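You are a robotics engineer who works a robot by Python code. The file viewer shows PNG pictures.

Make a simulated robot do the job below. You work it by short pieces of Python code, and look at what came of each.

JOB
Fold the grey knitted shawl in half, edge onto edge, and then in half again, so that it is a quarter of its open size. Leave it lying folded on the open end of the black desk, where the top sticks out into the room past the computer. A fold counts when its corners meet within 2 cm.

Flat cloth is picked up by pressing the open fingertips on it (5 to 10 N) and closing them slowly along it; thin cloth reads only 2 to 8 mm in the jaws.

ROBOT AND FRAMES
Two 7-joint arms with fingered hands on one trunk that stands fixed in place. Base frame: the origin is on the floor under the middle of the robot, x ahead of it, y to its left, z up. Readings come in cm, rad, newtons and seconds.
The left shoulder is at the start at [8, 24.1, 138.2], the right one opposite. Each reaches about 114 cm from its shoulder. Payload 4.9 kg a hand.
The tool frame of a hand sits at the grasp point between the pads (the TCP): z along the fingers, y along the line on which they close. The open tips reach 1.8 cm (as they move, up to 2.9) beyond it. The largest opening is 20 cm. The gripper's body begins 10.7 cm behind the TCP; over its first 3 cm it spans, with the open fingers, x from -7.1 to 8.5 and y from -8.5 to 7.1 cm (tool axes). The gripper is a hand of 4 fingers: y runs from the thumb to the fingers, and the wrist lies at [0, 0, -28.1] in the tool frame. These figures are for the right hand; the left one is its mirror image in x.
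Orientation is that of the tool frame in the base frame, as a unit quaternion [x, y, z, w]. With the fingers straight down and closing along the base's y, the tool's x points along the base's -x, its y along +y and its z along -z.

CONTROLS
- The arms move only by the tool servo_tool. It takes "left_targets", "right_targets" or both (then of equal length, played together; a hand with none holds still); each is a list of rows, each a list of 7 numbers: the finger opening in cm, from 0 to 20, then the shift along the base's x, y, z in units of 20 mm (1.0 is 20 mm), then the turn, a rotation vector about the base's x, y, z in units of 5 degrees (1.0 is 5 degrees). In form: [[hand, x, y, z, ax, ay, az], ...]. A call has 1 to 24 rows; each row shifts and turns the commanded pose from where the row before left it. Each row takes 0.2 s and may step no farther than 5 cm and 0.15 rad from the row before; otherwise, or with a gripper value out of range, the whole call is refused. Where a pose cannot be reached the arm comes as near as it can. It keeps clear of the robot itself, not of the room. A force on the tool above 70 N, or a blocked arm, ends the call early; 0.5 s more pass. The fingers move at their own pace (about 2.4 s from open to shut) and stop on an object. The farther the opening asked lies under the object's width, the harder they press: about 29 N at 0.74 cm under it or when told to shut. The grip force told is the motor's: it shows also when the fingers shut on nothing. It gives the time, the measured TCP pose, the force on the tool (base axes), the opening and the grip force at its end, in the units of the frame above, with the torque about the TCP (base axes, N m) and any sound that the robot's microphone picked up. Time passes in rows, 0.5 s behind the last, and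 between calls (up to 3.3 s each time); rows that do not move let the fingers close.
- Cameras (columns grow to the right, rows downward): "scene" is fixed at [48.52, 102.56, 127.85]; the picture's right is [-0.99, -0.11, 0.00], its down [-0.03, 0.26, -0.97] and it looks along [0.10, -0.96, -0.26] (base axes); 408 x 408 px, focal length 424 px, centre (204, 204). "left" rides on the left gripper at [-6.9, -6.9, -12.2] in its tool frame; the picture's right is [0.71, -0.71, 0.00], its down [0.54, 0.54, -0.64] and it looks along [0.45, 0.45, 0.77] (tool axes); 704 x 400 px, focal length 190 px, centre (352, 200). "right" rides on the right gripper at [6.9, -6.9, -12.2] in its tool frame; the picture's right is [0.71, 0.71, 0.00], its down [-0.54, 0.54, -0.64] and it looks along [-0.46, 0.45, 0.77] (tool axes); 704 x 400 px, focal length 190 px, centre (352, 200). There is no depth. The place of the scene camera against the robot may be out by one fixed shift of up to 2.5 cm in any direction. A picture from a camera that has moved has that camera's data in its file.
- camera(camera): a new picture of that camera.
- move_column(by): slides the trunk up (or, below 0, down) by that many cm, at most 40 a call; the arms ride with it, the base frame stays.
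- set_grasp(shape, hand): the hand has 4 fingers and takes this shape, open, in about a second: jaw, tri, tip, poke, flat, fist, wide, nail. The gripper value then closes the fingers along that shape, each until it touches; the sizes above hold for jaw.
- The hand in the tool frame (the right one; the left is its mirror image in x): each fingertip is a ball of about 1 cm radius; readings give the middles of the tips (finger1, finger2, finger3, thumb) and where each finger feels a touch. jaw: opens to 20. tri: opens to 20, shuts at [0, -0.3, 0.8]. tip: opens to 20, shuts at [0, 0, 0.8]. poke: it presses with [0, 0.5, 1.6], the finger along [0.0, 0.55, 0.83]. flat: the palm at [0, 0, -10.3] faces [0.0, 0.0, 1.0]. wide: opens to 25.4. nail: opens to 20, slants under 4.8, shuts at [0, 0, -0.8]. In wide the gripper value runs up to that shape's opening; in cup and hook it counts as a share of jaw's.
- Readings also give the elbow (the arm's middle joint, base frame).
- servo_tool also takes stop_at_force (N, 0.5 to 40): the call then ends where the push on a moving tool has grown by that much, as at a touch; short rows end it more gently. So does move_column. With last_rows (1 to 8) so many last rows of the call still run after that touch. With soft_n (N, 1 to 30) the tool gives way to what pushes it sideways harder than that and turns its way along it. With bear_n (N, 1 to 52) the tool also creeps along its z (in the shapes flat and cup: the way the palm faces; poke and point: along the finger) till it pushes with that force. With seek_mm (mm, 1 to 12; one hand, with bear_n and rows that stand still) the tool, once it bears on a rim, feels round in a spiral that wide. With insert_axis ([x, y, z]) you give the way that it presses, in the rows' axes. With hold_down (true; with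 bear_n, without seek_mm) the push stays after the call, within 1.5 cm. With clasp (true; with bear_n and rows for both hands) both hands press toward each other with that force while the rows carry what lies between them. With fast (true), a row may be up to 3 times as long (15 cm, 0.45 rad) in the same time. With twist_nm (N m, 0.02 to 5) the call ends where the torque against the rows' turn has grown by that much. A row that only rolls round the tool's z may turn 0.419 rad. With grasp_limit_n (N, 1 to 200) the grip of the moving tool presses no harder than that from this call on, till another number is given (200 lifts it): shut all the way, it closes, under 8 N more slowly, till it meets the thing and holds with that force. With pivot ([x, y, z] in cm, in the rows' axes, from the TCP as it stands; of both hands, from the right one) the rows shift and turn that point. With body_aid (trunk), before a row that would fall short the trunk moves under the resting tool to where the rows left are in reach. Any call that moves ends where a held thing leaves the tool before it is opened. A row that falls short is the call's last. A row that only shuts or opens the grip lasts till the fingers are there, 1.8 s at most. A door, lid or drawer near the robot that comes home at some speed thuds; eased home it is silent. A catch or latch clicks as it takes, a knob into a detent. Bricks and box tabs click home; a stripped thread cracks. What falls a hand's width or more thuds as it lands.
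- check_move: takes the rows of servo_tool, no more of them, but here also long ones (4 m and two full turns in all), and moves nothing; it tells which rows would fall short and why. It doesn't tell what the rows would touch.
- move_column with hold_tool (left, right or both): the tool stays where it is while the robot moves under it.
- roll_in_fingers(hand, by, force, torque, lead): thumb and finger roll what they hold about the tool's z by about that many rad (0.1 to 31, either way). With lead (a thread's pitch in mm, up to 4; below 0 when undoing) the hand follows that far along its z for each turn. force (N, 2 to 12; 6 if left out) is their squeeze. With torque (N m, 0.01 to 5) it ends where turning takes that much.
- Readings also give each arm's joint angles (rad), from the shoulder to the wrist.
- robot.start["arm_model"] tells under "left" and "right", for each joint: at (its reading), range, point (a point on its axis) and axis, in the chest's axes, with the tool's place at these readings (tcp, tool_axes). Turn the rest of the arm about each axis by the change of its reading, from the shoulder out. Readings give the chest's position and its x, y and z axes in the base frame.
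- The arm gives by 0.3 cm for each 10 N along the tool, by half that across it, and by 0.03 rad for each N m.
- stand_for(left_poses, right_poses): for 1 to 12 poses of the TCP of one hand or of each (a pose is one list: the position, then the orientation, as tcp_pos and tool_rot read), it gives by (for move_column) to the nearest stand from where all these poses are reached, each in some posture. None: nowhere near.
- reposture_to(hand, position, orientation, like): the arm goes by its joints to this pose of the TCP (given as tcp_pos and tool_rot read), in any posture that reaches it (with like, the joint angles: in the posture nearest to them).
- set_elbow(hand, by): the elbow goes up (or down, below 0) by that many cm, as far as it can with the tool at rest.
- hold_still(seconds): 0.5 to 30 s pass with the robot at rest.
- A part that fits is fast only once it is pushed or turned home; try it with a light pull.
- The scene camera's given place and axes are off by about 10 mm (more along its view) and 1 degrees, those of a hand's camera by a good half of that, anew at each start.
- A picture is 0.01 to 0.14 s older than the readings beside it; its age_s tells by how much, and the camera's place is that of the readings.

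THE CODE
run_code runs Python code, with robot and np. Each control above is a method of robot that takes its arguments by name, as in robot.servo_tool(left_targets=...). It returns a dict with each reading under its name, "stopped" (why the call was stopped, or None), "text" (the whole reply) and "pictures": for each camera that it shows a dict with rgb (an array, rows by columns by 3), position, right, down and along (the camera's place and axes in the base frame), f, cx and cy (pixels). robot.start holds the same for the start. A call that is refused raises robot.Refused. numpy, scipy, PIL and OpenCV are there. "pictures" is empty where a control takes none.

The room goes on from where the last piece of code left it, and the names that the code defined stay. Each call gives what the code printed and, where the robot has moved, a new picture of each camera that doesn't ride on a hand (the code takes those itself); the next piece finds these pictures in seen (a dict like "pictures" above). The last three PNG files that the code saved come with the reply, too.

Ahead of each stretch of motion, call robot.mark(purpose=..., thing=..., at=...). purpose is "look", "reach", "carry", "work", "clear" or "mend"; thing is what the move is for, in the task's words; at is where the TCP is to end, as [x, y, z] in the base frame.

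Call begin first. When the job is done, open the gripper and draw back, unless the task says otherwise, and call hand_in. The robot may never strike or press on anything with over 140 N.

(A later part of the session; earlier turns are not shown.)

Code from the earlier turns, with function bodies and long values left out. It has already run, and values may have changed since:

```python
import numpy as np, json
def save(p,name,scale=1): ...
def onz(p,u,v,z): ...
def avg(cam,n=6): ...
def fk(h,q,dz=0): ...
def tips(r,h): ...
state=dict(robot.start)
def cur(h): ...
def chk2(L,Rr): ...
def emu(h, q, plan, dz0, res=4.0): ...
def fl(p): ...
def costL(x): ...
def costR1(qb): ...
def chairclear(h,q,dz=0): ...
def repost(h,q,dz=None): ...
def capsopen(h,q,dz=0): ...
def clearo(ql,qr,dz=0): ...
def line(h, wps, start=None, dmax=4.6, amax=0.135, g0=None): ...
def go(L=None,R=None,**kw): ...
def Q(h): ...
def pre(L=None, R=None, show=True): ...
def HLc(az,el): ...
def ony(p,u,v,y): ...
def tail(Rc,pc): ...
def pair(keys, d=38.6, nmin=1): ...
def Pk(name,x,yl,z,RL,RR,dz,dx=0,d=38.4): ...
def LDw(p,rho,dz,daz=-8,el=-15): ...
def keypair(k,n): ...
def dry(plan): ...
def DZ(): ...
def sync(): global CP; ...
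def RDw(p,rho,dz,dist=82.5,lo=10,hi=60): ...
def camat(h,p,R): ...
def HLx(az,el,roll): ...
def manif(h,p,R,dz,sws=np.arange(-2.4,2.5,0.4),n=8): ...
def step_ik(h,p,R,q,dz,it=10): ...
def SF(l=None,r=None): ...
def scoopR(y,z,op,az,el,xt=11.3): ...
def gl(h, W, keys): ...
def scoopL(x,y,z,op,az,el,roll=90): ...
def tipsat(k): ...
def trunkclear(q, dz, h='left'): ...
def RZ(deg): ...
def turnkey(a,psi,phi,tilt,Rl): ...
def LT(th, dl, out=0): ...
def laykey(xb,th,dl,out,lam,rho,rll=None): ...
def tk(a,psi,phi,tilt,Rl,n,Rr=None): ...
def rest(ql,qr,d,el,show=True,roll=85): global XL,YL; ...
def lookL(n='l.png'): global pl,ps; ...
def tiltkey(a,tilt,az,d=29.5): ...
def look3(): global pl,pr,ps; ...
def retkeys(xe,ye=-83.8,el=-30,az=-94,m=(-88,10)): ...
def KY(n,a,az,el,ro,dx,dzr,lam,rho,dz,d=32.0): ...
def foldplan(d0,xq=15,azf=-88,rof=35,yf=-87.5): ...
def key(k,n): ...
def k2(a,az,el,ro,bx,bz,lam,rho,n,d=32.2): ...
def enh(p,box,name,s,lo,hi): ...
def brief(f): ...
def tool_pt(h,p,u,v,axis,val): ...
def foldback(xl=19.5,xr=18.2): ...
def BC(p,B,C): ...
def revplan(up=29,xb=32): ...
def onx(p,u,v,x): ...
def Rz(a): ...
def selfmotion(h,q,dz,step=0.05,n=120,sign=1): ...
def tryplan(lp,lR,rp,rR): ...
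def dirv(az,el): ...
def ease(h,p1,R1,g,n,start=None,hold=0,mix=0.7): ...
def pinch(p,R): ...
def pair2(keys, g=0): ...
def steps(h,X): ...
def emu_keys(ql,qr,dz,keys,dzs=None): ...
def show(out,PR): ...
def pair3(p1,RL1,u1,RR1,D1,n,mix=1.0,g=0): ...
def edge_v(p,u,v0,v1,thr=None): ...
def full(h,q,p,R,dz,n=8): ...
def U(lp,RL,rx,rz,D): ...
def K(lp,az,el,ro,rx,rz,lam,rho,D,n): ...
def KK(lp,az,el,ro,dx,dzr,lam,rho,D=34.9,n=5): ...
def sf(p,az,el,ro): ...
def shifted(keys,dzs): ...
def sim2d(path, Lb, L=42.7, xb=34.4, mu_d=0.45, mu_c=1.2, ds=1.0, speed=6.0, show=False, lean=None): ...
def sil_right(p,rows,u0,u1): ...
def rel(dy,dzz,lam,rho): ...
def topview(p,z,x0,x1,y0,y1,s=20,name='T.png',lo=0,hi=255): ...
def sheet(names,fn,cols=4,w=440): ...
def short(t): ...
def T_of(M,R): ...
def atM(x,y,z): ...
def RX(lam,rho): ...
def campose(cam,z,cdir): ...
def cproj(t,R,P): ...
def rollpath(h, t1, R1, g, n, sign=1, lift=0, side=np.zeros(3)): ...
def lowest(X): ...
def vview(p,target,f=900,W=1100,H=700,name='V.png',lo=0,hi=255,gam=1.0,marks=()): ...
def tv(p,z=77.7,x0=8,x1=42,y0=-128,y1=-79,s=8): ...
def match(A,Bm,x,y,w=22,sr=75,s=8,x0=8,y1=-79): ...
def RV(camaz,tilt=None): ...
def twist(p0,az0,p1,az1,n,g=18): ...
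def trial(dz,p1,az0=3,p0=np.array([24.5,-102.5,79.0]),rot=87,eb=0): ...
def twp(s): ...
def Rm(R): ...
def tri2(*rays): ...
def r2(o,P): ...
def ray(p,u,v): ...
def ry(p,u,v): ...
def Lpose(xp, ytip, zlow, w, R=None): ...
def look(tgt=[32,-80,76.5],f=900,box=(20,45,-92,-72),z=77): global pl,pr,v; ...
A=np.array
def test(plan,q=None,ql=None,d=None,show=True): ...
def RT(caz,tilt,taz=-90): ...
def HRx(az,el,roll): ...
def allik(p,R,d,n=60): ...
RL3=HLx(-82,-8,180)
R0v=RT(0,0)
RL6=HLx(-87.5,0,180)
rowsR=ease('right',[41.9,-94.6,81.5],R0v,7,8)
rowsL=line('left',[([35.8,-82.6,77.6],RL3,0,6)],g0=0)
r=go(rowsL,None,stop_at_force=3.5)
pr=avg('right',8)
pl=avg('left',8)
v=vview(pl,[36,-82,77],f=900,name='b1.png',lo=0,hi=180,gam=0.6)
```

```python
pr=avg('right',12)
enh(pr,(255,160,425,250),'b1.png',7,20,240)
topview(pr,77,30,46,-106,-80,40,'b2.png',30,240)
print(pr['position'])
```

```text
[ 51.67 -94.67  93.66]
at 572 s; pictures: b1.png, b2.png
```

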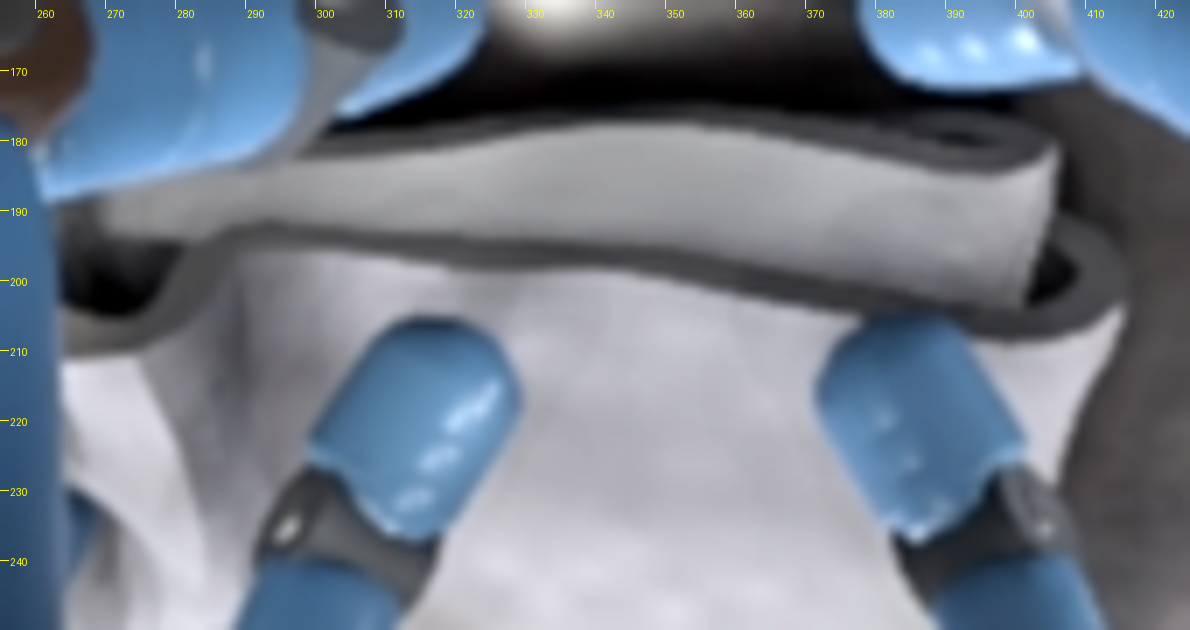

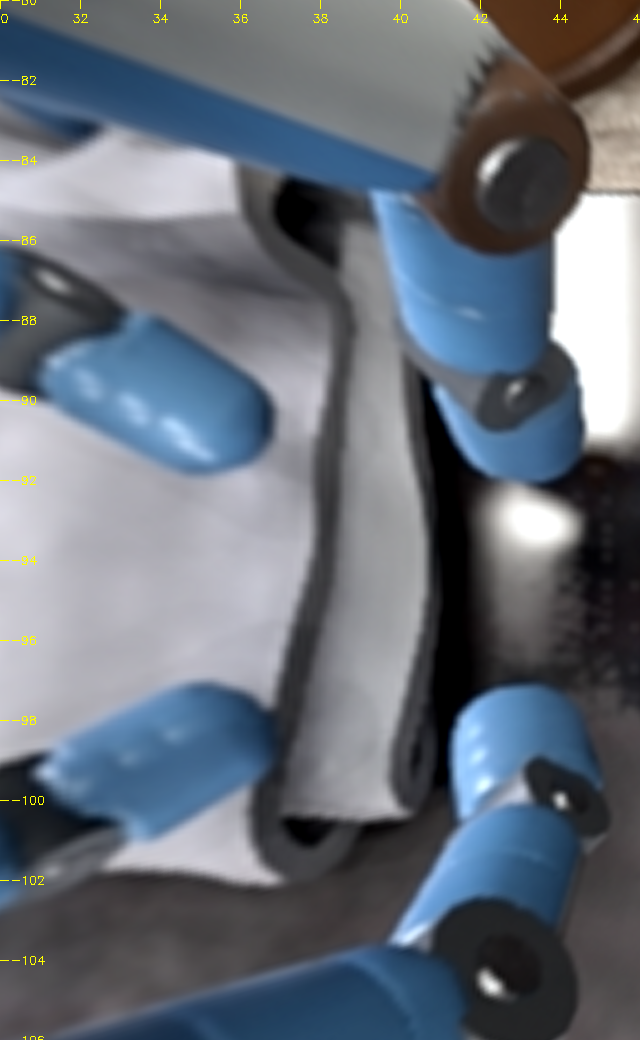

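```python
rowsR=line('right',[([42.9,-94.2,80.2],R0v,7,2),([42.9,-94.2,78.0],R0v,7,6)],g0=7)
robot.mark(purpose='mend',thing='inner hem of the grey knitted shawl',at=[42.9,-97,78.4])
r=go(None,rowsR,stop_at_force=2.2)
print(short(r['text'])); print(tips(state,'right'))
pR=cur('right')[0]
pr0=avg('right',6)
rowsR=line('right',[(pR+[0,-2.8,0],R0v,7,6),(pR+[0,-2.8,0],R0v,7,2)],g0=7)
r=go(None,rowsR)
print(short(r['text'])); 
pr=avg('right',8);pl=avg('left',8)
topview(pr0,77,30,46,-106,-80,40,'b1.png',30,240)
topview(pr,77,30,46,-106,-80,40,'b2.png',30,240)
v=vview(pl,[36,-82,77],f=900,name='b3.png',lo=0,hi=180,gam=0.6)
```

```text
t 574.1 stopped stopped in row 8 (right hand): the force on the tool changed by as much as was asked; the commanded pose now lies on the row's line, as far along as the tool got dz -36.1
  left [35.75, -82.57, 78.45] q [-0.98  1.26 -1.34  0.62 -0.28 -0.16  0.71] el [28.71, -13.72, 89.28] w 2.26 gf 15.5 F [0.4, -0.5, 1.4]
  right [43.0, -94.13, 78.69] q [ 1.57  1.89 -2.01  1.09  2.06 -1.35  1.75] el [11.6, -67.22, 114.43] w 7.03 gf 0.0 F [0.0, -0.6, 2.3]
   ["right joints allow a turn about the tool's z of: [1.396, -4.712]", 'stops so far: 1', "stopped in row 8 (right hand): the force on the tool changed by as much as was asked; the commanded pose now lies on the row's line, as far along as the tool got"]
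t: 574.1 left_tcp_pos: [35.75, -82.57, 78.45] left_tool_rot: [0.715, -0.241, 0.292, 0.588] left_ft_f
[[ 46.1  -97.43  77.83]
 [ 39.82 -97.26  77.87]
 [ 39.91 -91.07  77.9 ]
 [ 46.2  -90.94  77.88]]
t 576.1 stopped None dz -36.1
  left [35.75, -82.58, 78.43] q [-0.98  1.26 -1.34  0.63 -0.28 -0.16  0.71] el [28.71, -13.72, 89.28] w 2.26 gf 15.1 F [-0.5, 0.3, 1.6]
  right [43.04, -96.83, 78.77] q [ 1.53  1.85 -2.    0.95  2.06 -1.4   1.66] el [13.25, -67.49, 112.46] w 6.99 gf 0.0 F [0.6, 1.0, 1.3]
   ["right joints allow a turn about the tool's z of: [1.396, -4.712]", 'stops so far: 1']
t: 576.1 left_tcp_pos: [35.75, -82.58, 78.43] left_tool_rot: [0.715, -0.241, 0.292, 0.588] left_ft_f
at 576 s; pictures: scene, b1.png, b2.png, b3.png
```

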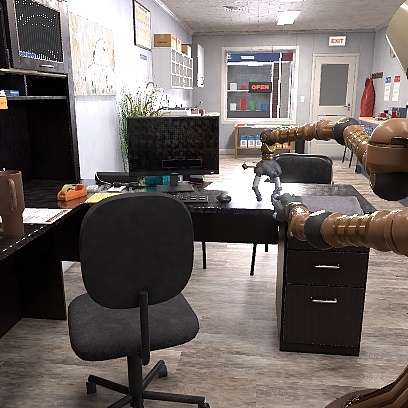

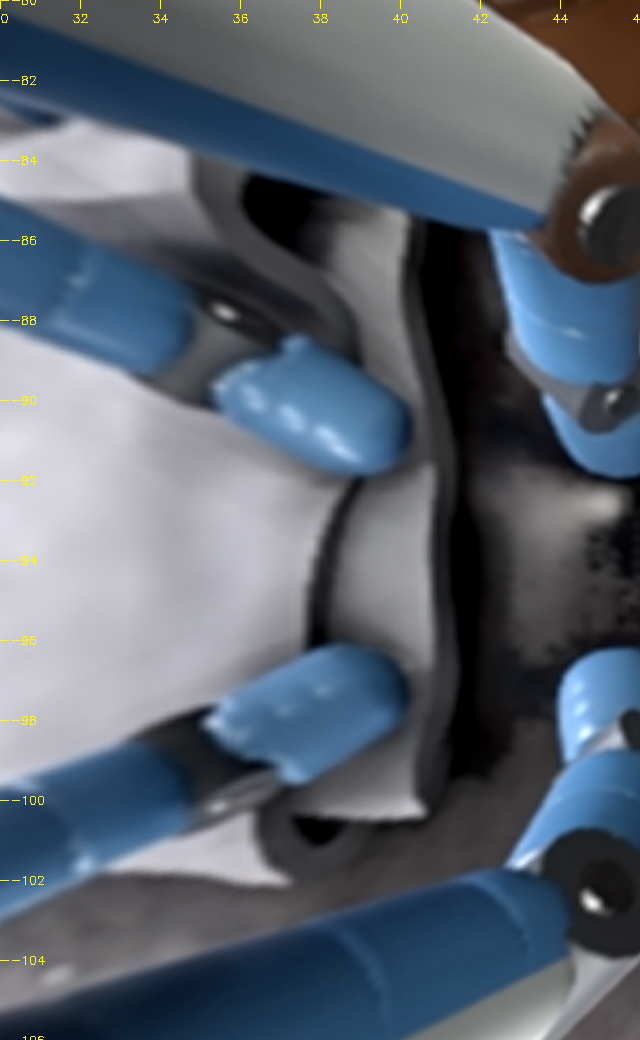

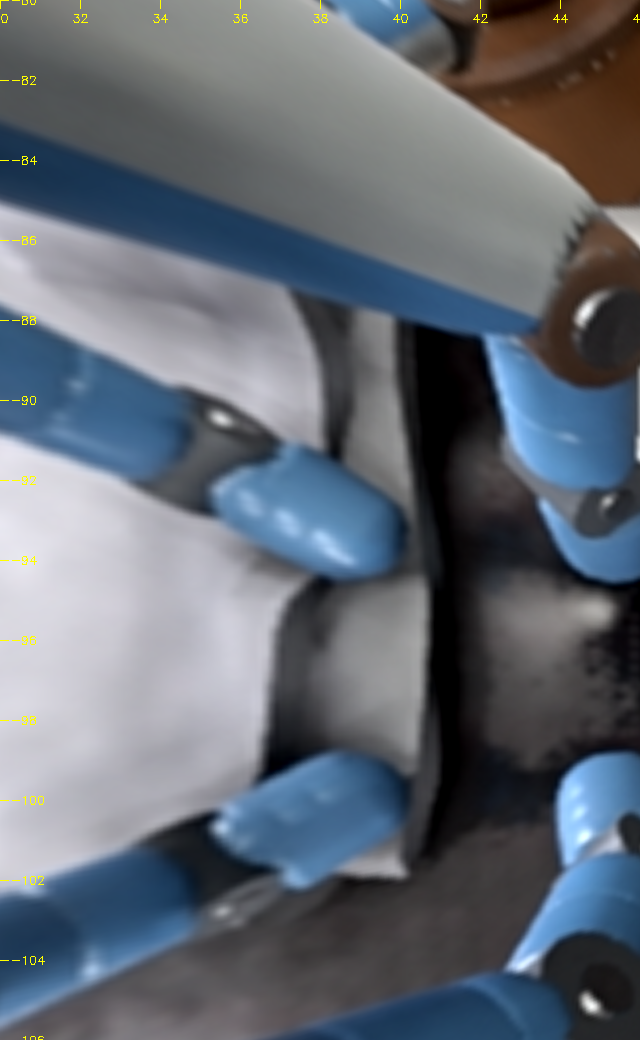

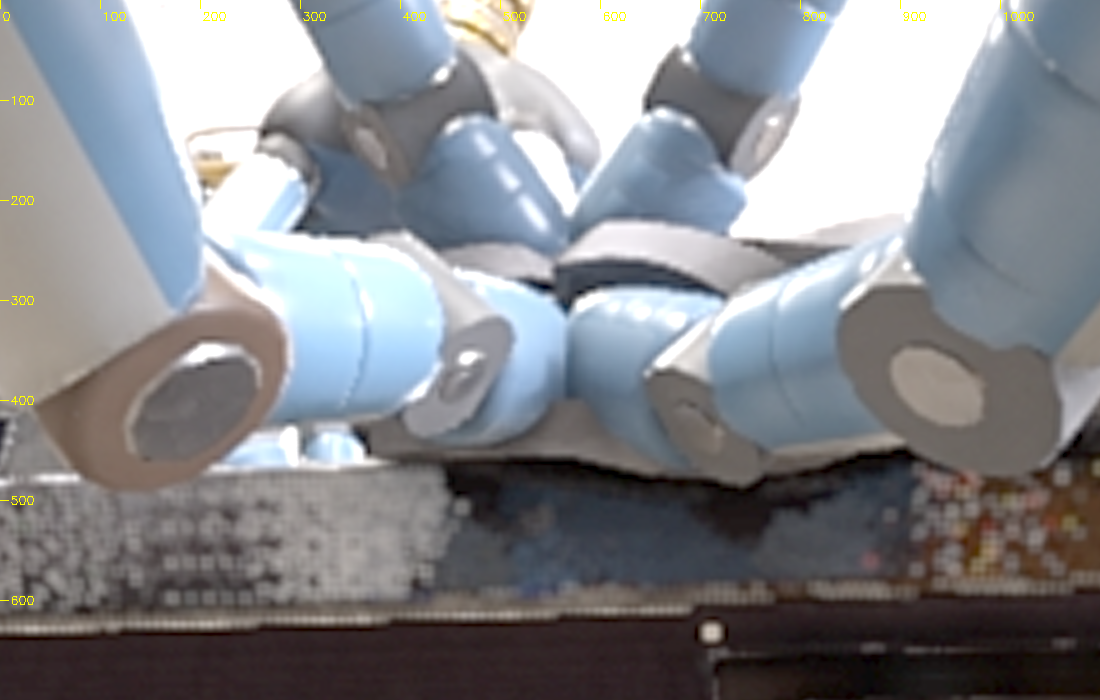

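```python
pR=cur('right')[0]
rowsR=line('right',[(pR+[0.3,0,1.6],R0v,7,2),([42,-96,83.2],R0v,7,2)],g0=7)
rowsR+=ease('right',[33.3,-90.6,83.2],R0v,7,7,start=(rowsR[-1][0],R0v))
pre(None,rowsR)
robot.mark(purpose='reach',thing='spare cloth of the grey knitted shawl',at=[33.3,-90.6,83.2])
r=go(None,rowsR)
print(short(r['text'])); 
pr=avg('right',8)
save(pr,'b1.png',2)
enh(pr,(235,70,485,200),'b2.png',5,40,240)
```

```text
left 11 [-0.98  1.26 -1.34  0.63 -0.28 -0.16  0.71] e0.00 (0.59, 4) [ 29. -14.  89.]
right 11 [ 1.82  2.02 -1.94  1.39  2.09 -1.32  1.77] e0.04 (0.04, 1) [  1. -65. 119.]
clear (np.float64(3.0), 'fing', 'fing') | every row is in reach
t 578.7 stopped None dz -36.1
  left [35.75, -82.57, 78.42] q [-0.98  1.26 -1.33  0.62 -0.28 -0.15  0.71] el [28.71, -13.72, 89.28] w 2.26 gf 15.5 F [-0.2, -0.2, 2.0]
  right [33.29, -90.51, 82.93] q [ 1.83  2.03 -1.96  1.4   2.1  -1.3   1.77] el [1.33, -64.56, 120.47] w 7.11 gf 0.0 F [0.6, -0.6, 0.0]
   ["right joints allow a turn about the tool's z of: [1.222, -4.712]", 'stops so far: 1']
t: 578.7 left_tcp_pos: [35.75, -82.57, 78.42] left_tool_rot: [0.715, -0.24, 0.292, 0.588] left_ft_fo
at 579 s; pictures: scene, b1.png, b2.png
```

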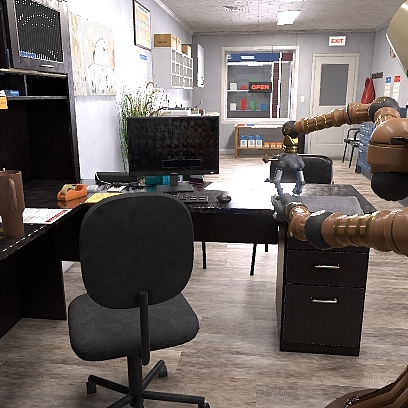

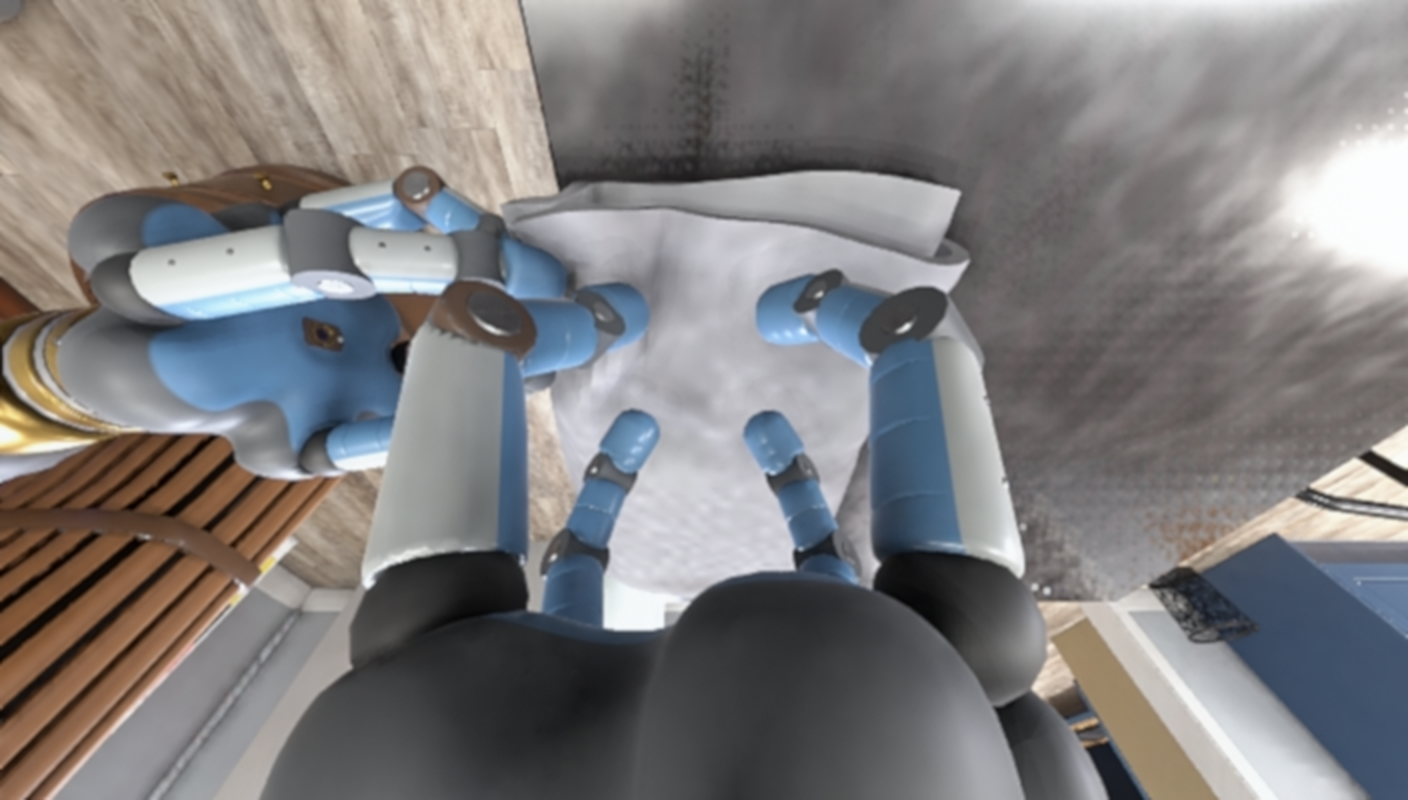

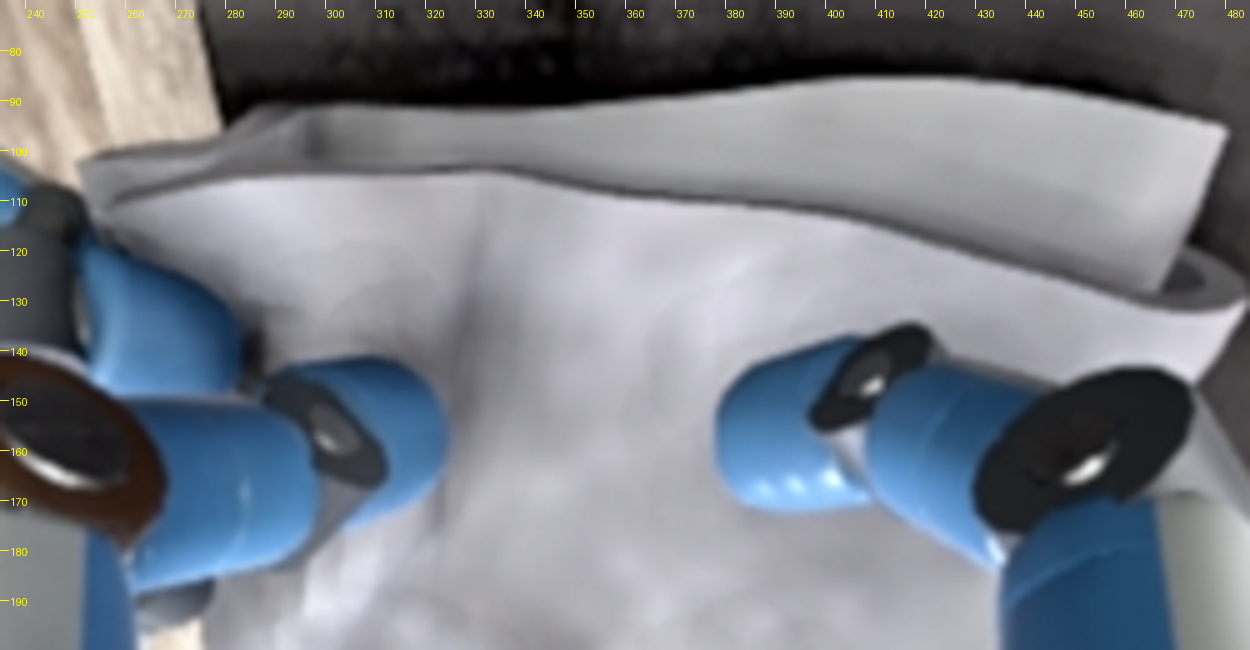

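```python
pL=cur('left')[0]
rowsL=line('left',[(pL+[0,-0.05,-0.25],RL3,0,3)],g0=0)
rowsR=line('right',[([33.3,-90.3,80.7],R0v,7,3)],g0=7)
robot.mark(purpose='mend',thing='spare cloth of the grey knitted shawl',at=[33,-104,80.6])
r=go(rowsL,rowsR)
print(short(r['text'])); 
rowsR=line('right',[([33.3,-90.3,79.3],R0v,7,4)],g0=7)
r=go(None,rowsR,stop_at_force=1.5)
print(short(r['text'])); 
pR=cur('right')[0];z0=float(np.clip(pR[2],79.45,79.7));print(pR,z0)
rowsR=line('right',[([33.3,-93.3,z0+0.05],R0v,7,5),([33.0,-103.2,z0+0.2],R0v,7,10),([33.0,-104.3,80.7],R0v,7,2),([33.2,-103,83.5],R0v,7,2),([33,-94,86],R0v,7,5)],g0=7)
print(chk2(None,rowsR))
r=go(None,rowsR)
print(short(r['text'])); 
pr=avg('right',8);pl=avg('left',8)
enh(pr,(215,70,465,200),'b2.png',5,40,240)
v=vview(pl,[36,-82,77],f=900,name='b3.png',lo=0,hi=180,gam=0.6)
```

```text
t 579.8 stopped None dz -36.1
  left [35.85, -82.45, 78.33] q [-0.98  1.25 -1.32  0.61 -0.29 -0.14  0.71] el [28.22, -13.66, 88.84] w 2.26 gf 15.5 F [-0.2, 0.9, 5.3]
  right [33.3, -90.52, 81.04] q [ 1.82  2.   -1.97  1.41  2.08 -1.29  1.78] el [1.54, -64.84, 119.34] w 7.11 gf 0.0 F [0.4, -0.3, -0.2]
   ["left joints allow a turn about the tool's z of: [5.236, -5.411]", "right joints allow a turn about the tool's z of: [1.222, -4.712]", 'stops so far: 1']
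t: 579.8 left_tcp_pos: [35.85, -82.45, 78.33] left_tool_rot: [0.714, -0.241, 0.292, 0.589] left_ft_f
t 581.3 stopped stopped in row 4 (right hand): the force on the tool changed by as much as was asked; the commanded pose now lies on the row's line, as far along as the tool got dz -36.1
  left [35.83, -82.43, 78.35] q [-0.98  1.25 -1.32  0.62 -0.29 -0.15  0.71] el [28.2, -13.81, 89.18] w 2.26 gf 15.0 F [1.6, 0.4, 3.9]
  right [33.23, -90.34, 79.71] q [ 1.83  1.99 -1.97  1.43  2.05 -1.26  1.79] el [1.13, -65.04, 118.73] w 6.94 gf 0.0 F [0.8, -0.2, 1.2]
   ["right joints allow a turn about the tool's z of: [1.222, -4.712]", 'stops so far: 1', "stopped in row 4 (right hand): the force on the tool changed by as much as was asked; the commanded pose now lies on the row's line, as far along as the tool got"]
t: 581.3 left_tcp_pos: [35.83, -82.43, 78.35] left_tool_rot: [0.714, -0.239, 0.292, 0.589] left_ft_f
[ 33.23 -90.34  79.71] 79.7
every row is in reach
t 586.5 stopped None dz -36.4
  left [35.82, -82.43, 78.36] q [-0.98  1.26 -1.33  0.62 -0.28 -0.15  0.71] el [28.51, -13.71, 88.53] w 2.27 gf 14.7 F [0.7, 0.8, 3.4]
  right [33.1, -94.07, 86.09] q [ 1.79  2.01 -1.92  1.25  2.1  -1.4   1.7 ] el [3.1, -65.09, 119.28] w 7.02 gf 0.1 F [0.4, -0.1, -0.3]
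   ["right joints allow a turn about the tool's z of: [1.396, -4.712]", 'stops so far: 1']
t: 586.5 left_tcp_pos: [35.82, -82.43, 78.36] left_tool_rot: [0.715, -0.239, 0.292, 0.589] left_ft_f
at 586 s; pictures: scene, b2.png, b3.png
```

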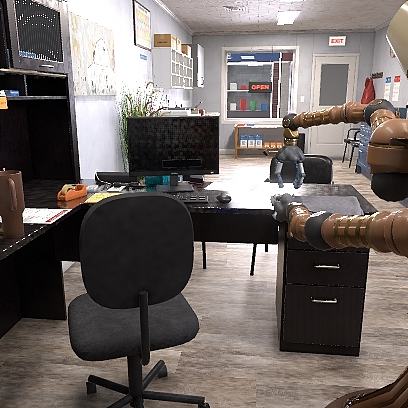

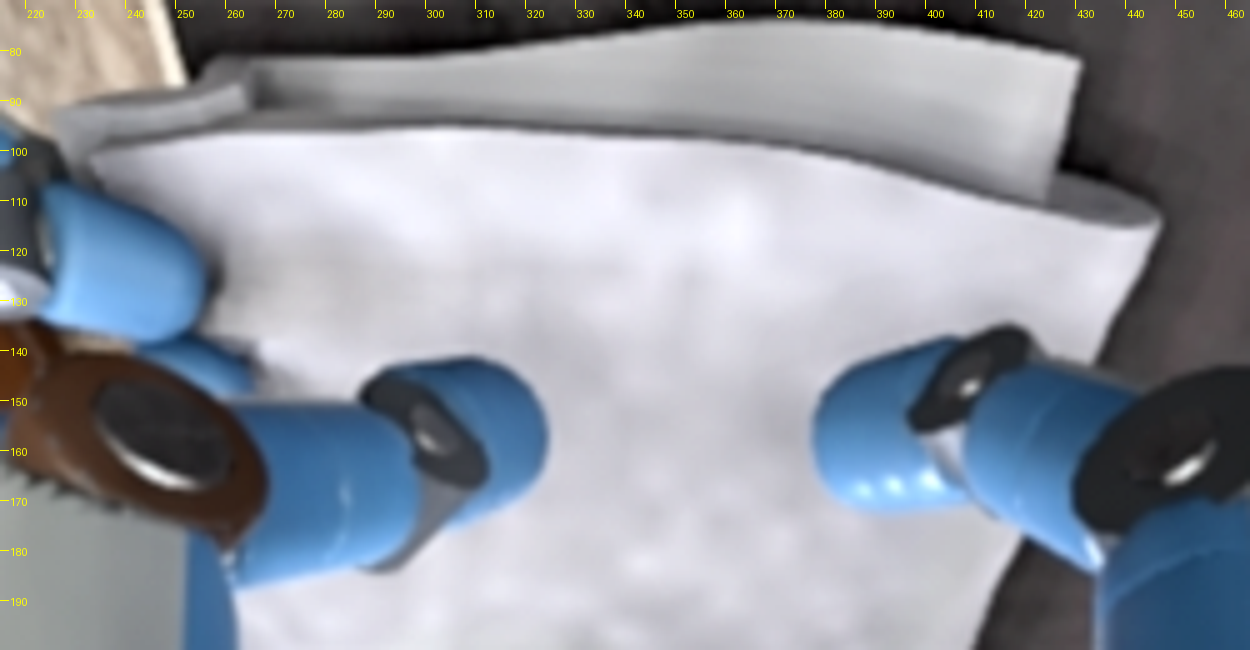

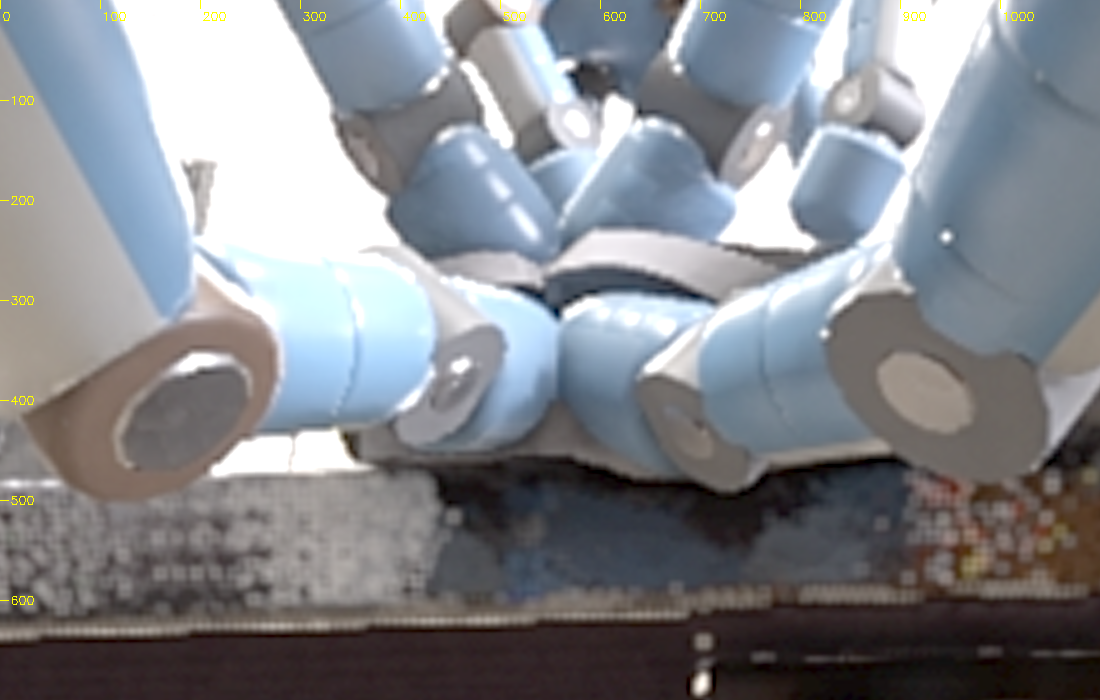

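```python
rowsL=[(A([35.8,-82.5,79.1]),RL3,0),(A([35.8,-82.3,79.7]),RL3,4.3),(A([35.8,-81.5,79.9]),RL3,5.2),(A([35.8,-80.3,79.8]),RL3,5.8),(A([35.8,-78.9,79.6]),RL3,5.8),(A([35.8,-77.8,79.9]),RL3,5.5)]
rowsL+=ease('left',[38.5,-76.5,83.6],HLx(-82,-10,180),5,5,start=(rowsL[-1][0],RL3))
pre(rowsL,None)
robot.mark(purpose='clear',thing='corners of the grey knitted shawl',at=[38.5,-76.5,83.6])
r=go(rowsL,None)
print(short(r['text'])); 
pr=avg('right',10);pl=avg('left',12);print(pl['position'])
v=vview(pl,[35,-82,77],f=1400,name='b1.png',lo=0,hi=220,gam=0.6)
v2=vview(pr,[38,-82,77],f=1800,name='b2.png',lo=30,hi=240)
topview(pr,77,26,46,-106,-76,34,'b3.png',30,240)
```

```text
left 11 [-0.71  1.41 -1.61  1.06  0.07 -0.34  0.64] e0.05 (0.62, 4) [39. -8. 94.]
right 11 [ 1.79  2.01 -1.92  1.25  2.1  -1.4   1.7 ] e0.00 (0.08, 1) [  3. -66. 119.]
clear (np.float64(7.1), 'fing', 'fing') | every row is in reach
t 589.1 stopped None dz -36.1
  left [38.5, -76.41, 83.64] q [-0.71  1.4  -1.62  1.06  0.03 -0.35  0.68] el [38.75, -7.67, 94.48] w 5.03 gf 0.0 F [-0.3, 0.0, -0.1]
  right [33.1, -94.18, 85.88] q [ 1.79  2.   -1.93  1.25  2.09 -1.4   1.7 ] el [2.69, -65.09, 119.28] w 7.02 gf 0.0 F [0.0, 0.4, 0.7]
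   ["left joints allow a turn about the tool's z of: [5.061, -5.061]", 'stops so far: 1']
t: 589.1 left_tcp_pos: [38.5, -76.41, 83.64] left_tool_rot: [0.727, -0.245, 0.287, 0.574] left_ft_fo
[ 36.68 -62.83  76.01]
at 589 s; pictures: scene, b1.png, b2.png, b3.png
```

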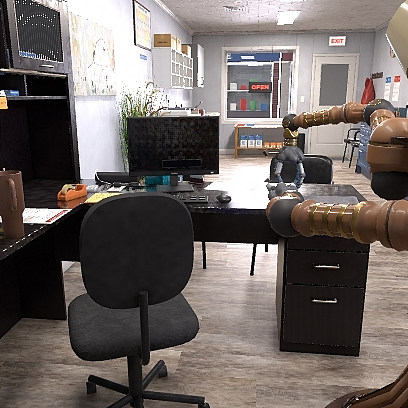

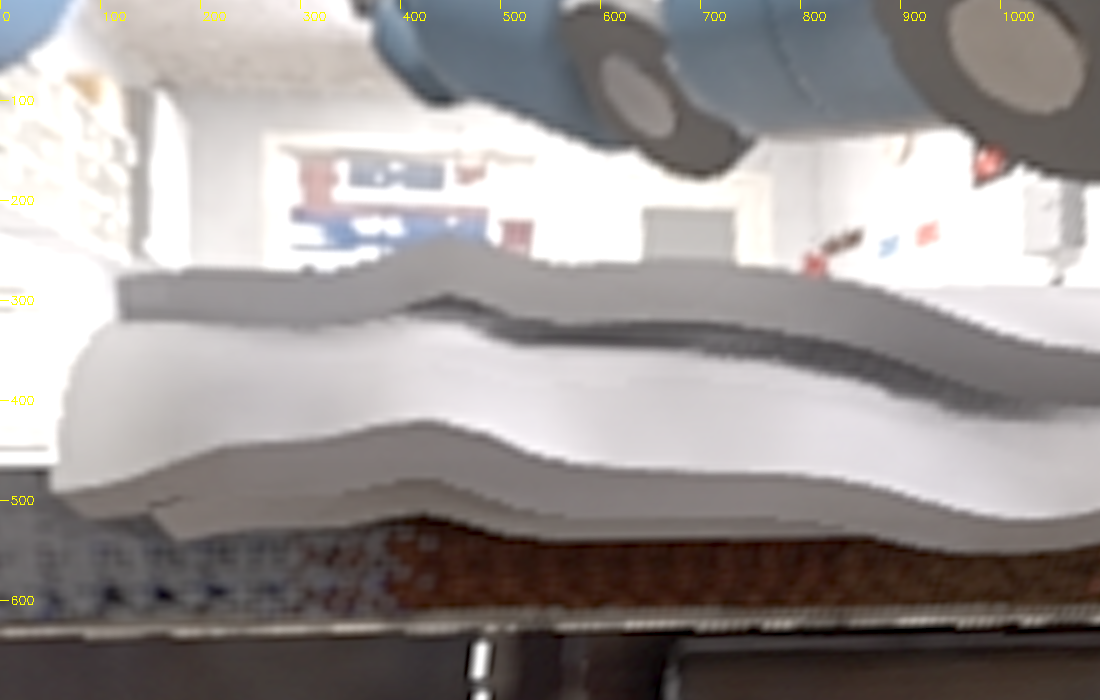

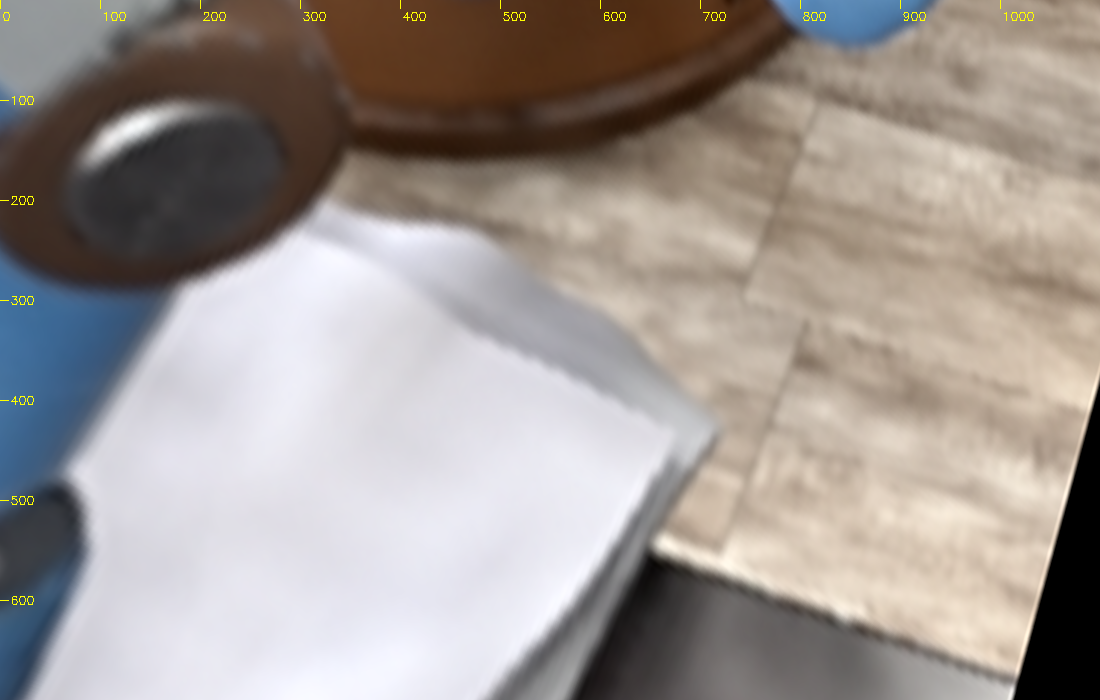

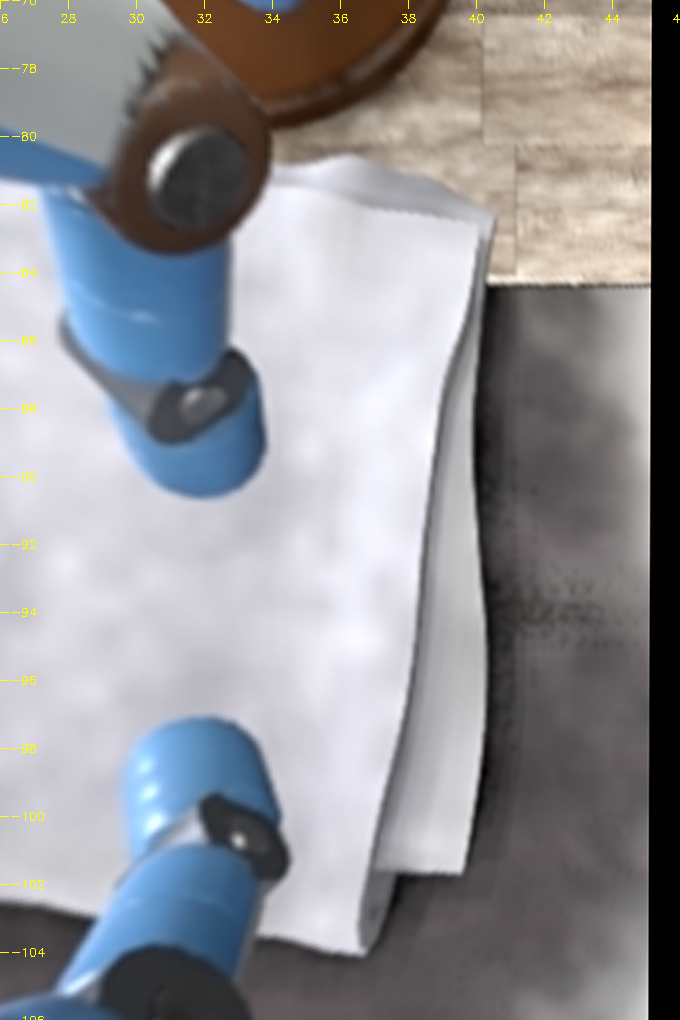

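```python
print('T4',tri2(ry(v,118,272),ry(v2,677,430)))
print('T3',tri2(ry(v,50,490),ry(v2,718,430)))
for nm,uv in [('T4',(118,295)),('T3',(52,490)),('T3b',(85,518)),('C',(150,510)),('Cb',(180,540)),('edge',(20,467))]:
    print(nm,[ony(v,*uv,y_).round(1) for y_ in (-80.5,-81.5,-82.5,-83.3)])
print(onz(v2,1015,680,75.6),onz(v2,655,555,75.6))
```

```text
T4 (array([ 40.61, -83.07,  78.13]), [0.44, 0.44])
T3 (array([ 40.89, -81.17,  75.13]), [0.54, 0.54])
T4 [array([ 40.5, -80.5,  77.6]), array([ 40.7, -81.5,  77.7]), array([ 40.9, -82.5,  77.8]), array([ 41.1, -83.3,  77.8])]
T3 [array([ 41.3, -80.5,  75.2]), array([ 41.5, -81.5,  75.1]), array([ 41.8, -82.5,  75.1]), array([ 42. , -83.3,  75. ])]
T3b [array([ 40.9, -80.5,  74.8]), array([ 41.1, -81.5,  74.8]), array([ 41.3, -82.5,  74.7]), array([ 41.5, -83.3,  74.6])]
C [array([ 40.1, -80.5,  74.9]), array([ 40.3, -81.5,  74.9]), array([ 40.5, -82.5,  74.8]), array([ 40.6, -83.3,  74.8])]
Cb [array([ 39.7, -80.5,  74.6]), array([ 39.9, -81.5,  74.5]), array([ 40. , -82.5,  74.4]), array([ 40.2, -83.3,  74.3])]
edge [array([ 41.6, -80.5,  75.5]), array([ 41.9, -81.5,  75.4]), array([ 42.2, -82.5,  75.4]), array([ 42.4, -83.3,  75.4])]
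[ 45.26 -83.73  75.6 ] [ 40.23 -83.75  75.6 ]
at 589 s; pictures: none, as the robot has not moved
```

```python
save(pr,'b1.png',2)
topview(pr,77.5,-10,46,-110,-74,20,'b2.png',30,240)
v3=vview(pl,[8,-82,76],f=1300,name='b3.png',lo=0,hi=230,gam=0.7)
```

```text
at 589 s; pictures: b1.png, b2.png, b3.png
```

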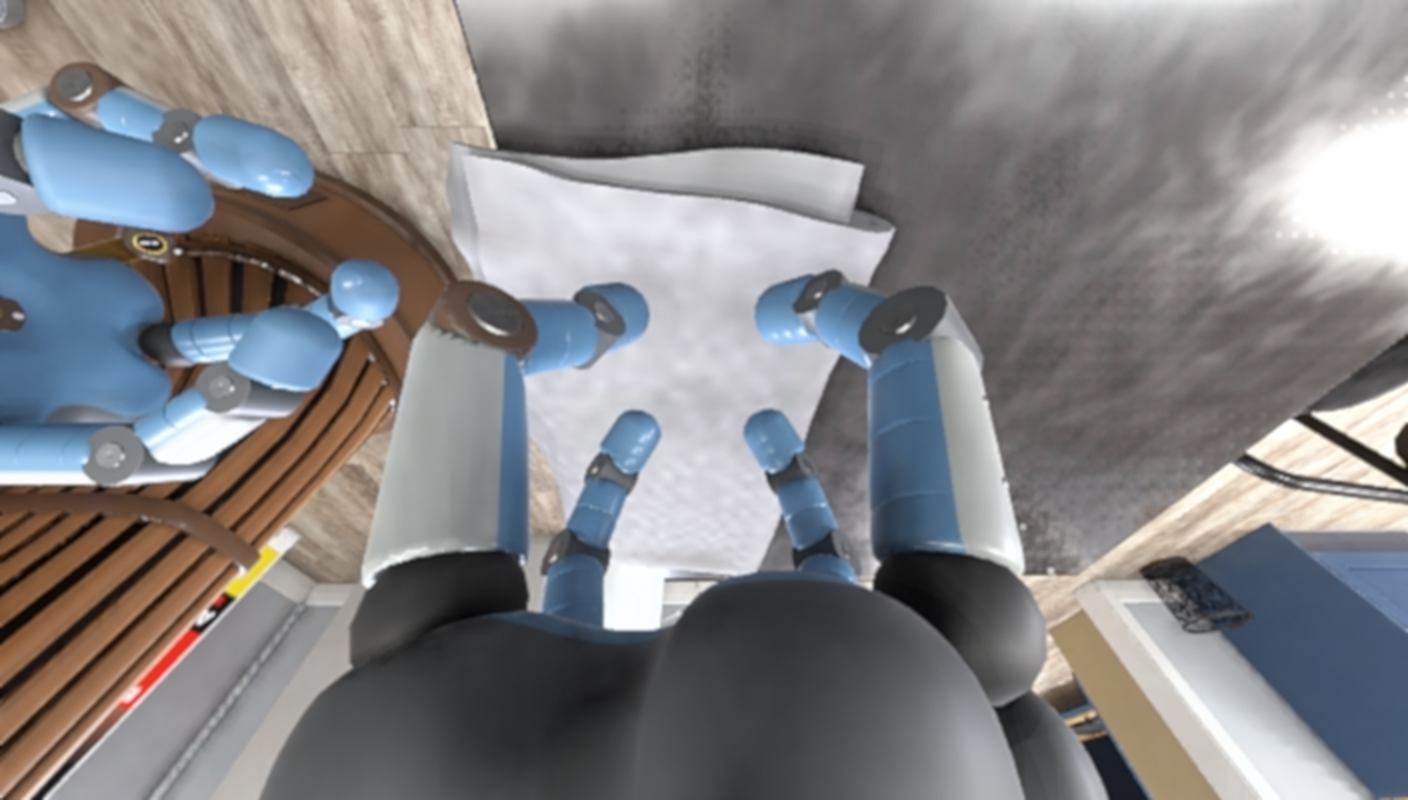

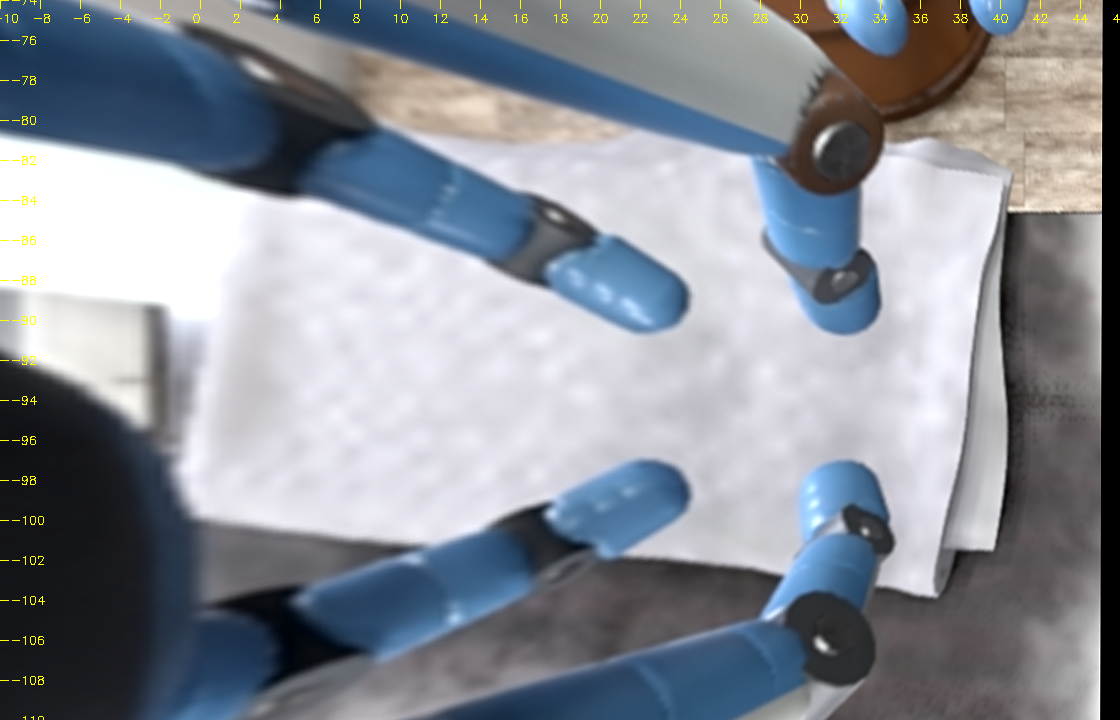

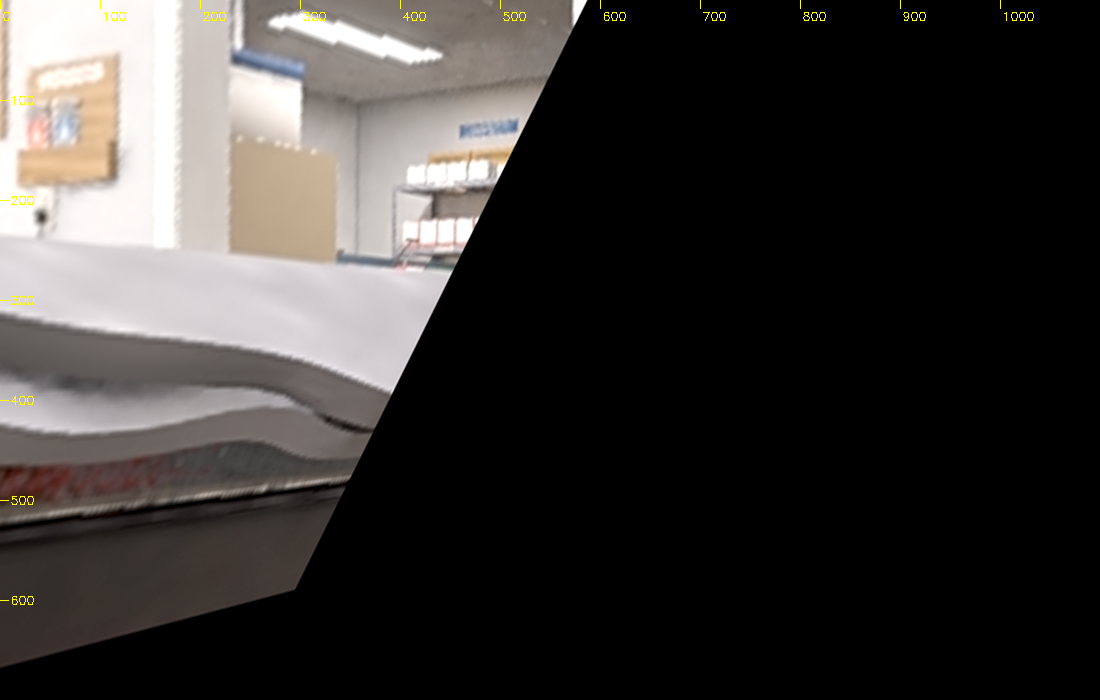

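```python
d0=DZ();qL=Q('left');qR=Q('right')
for x in (28,22,16,10,4):
    for az,y in ((-90,-79),(-100,-79),(-110,-79),(-100,-82.5)):
        rows=[(A([x,-74,78]),HLx(az,-3,180),5),(A([x,y,78]),HLx(az,-3,180),5)]
        t=chk2(rows,None)
        q=emu('left',qL,[(r_[0],r_[1],d0,8) for r_ in rows],d0)[-1][-1]
        print(x,az,y,'e%.1f'%q[1],fk('left',q[0],d0)[2][3].round(0),t[:170])
```

```text
28 -90 -79 e0.0 [ 32. -10.  83.] every row is in reach
28 -100 -79 e0.0 [ 32. -10.  84.] every row is in reach
28 -110 -79 e0.1 [ 31. -12.  87.] every row is in reach
28 -100 -82.5 e0.0 [ 27. -14.  87.] every row is in reach
22 -90 -79 e0.0 [ 31. -11.  83.] every row is in reach
22 -100 -79 e0.0 [ 31. -10.  84.] every row is in reach
22 -110 -79 e0.0 [ 31. -12.  86.] every row is in reach
22 -100 -82.5 e0.0 [ 27. -14.  85.] every row is in reach
16 -90 -79 e0.0 [ 29. -12.  84.] every row is in reach
16 -100 -79 e0.0 [ 30. -11.  83.] every row is in reach
16 -110 -79 e0.0 [ 30. -12.  85.] every row is in reach
16 -100 -82.5 e0.0 [ 25. -14.  84.] every row is in reach
10 -90 -79 e0.0 [ 27. -13.  84.] every row is in reach
10 -100 -79 e0.0 [ 28. -12.  83.] every row is in reach
10 -110 -79 e0.0 [ 28. -12.  84.] every row is in reach
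10 -100 -82.5 e0.0 [ 24. -15.  84.] every row is in reach
4 -90 -79 e0.0 [ 24. -15.  84.] every row is in reach
4 -100 -79 e0.0 [ 26. -14.  83.] every row is in reach
4 -110 -79 e0.0 [ 26. -13.  83.] every row is in reach
4 -100 -82.5 e0.0 [ 21. -16.  84.] every row is in reach
at 589 s; pictures: scene
```

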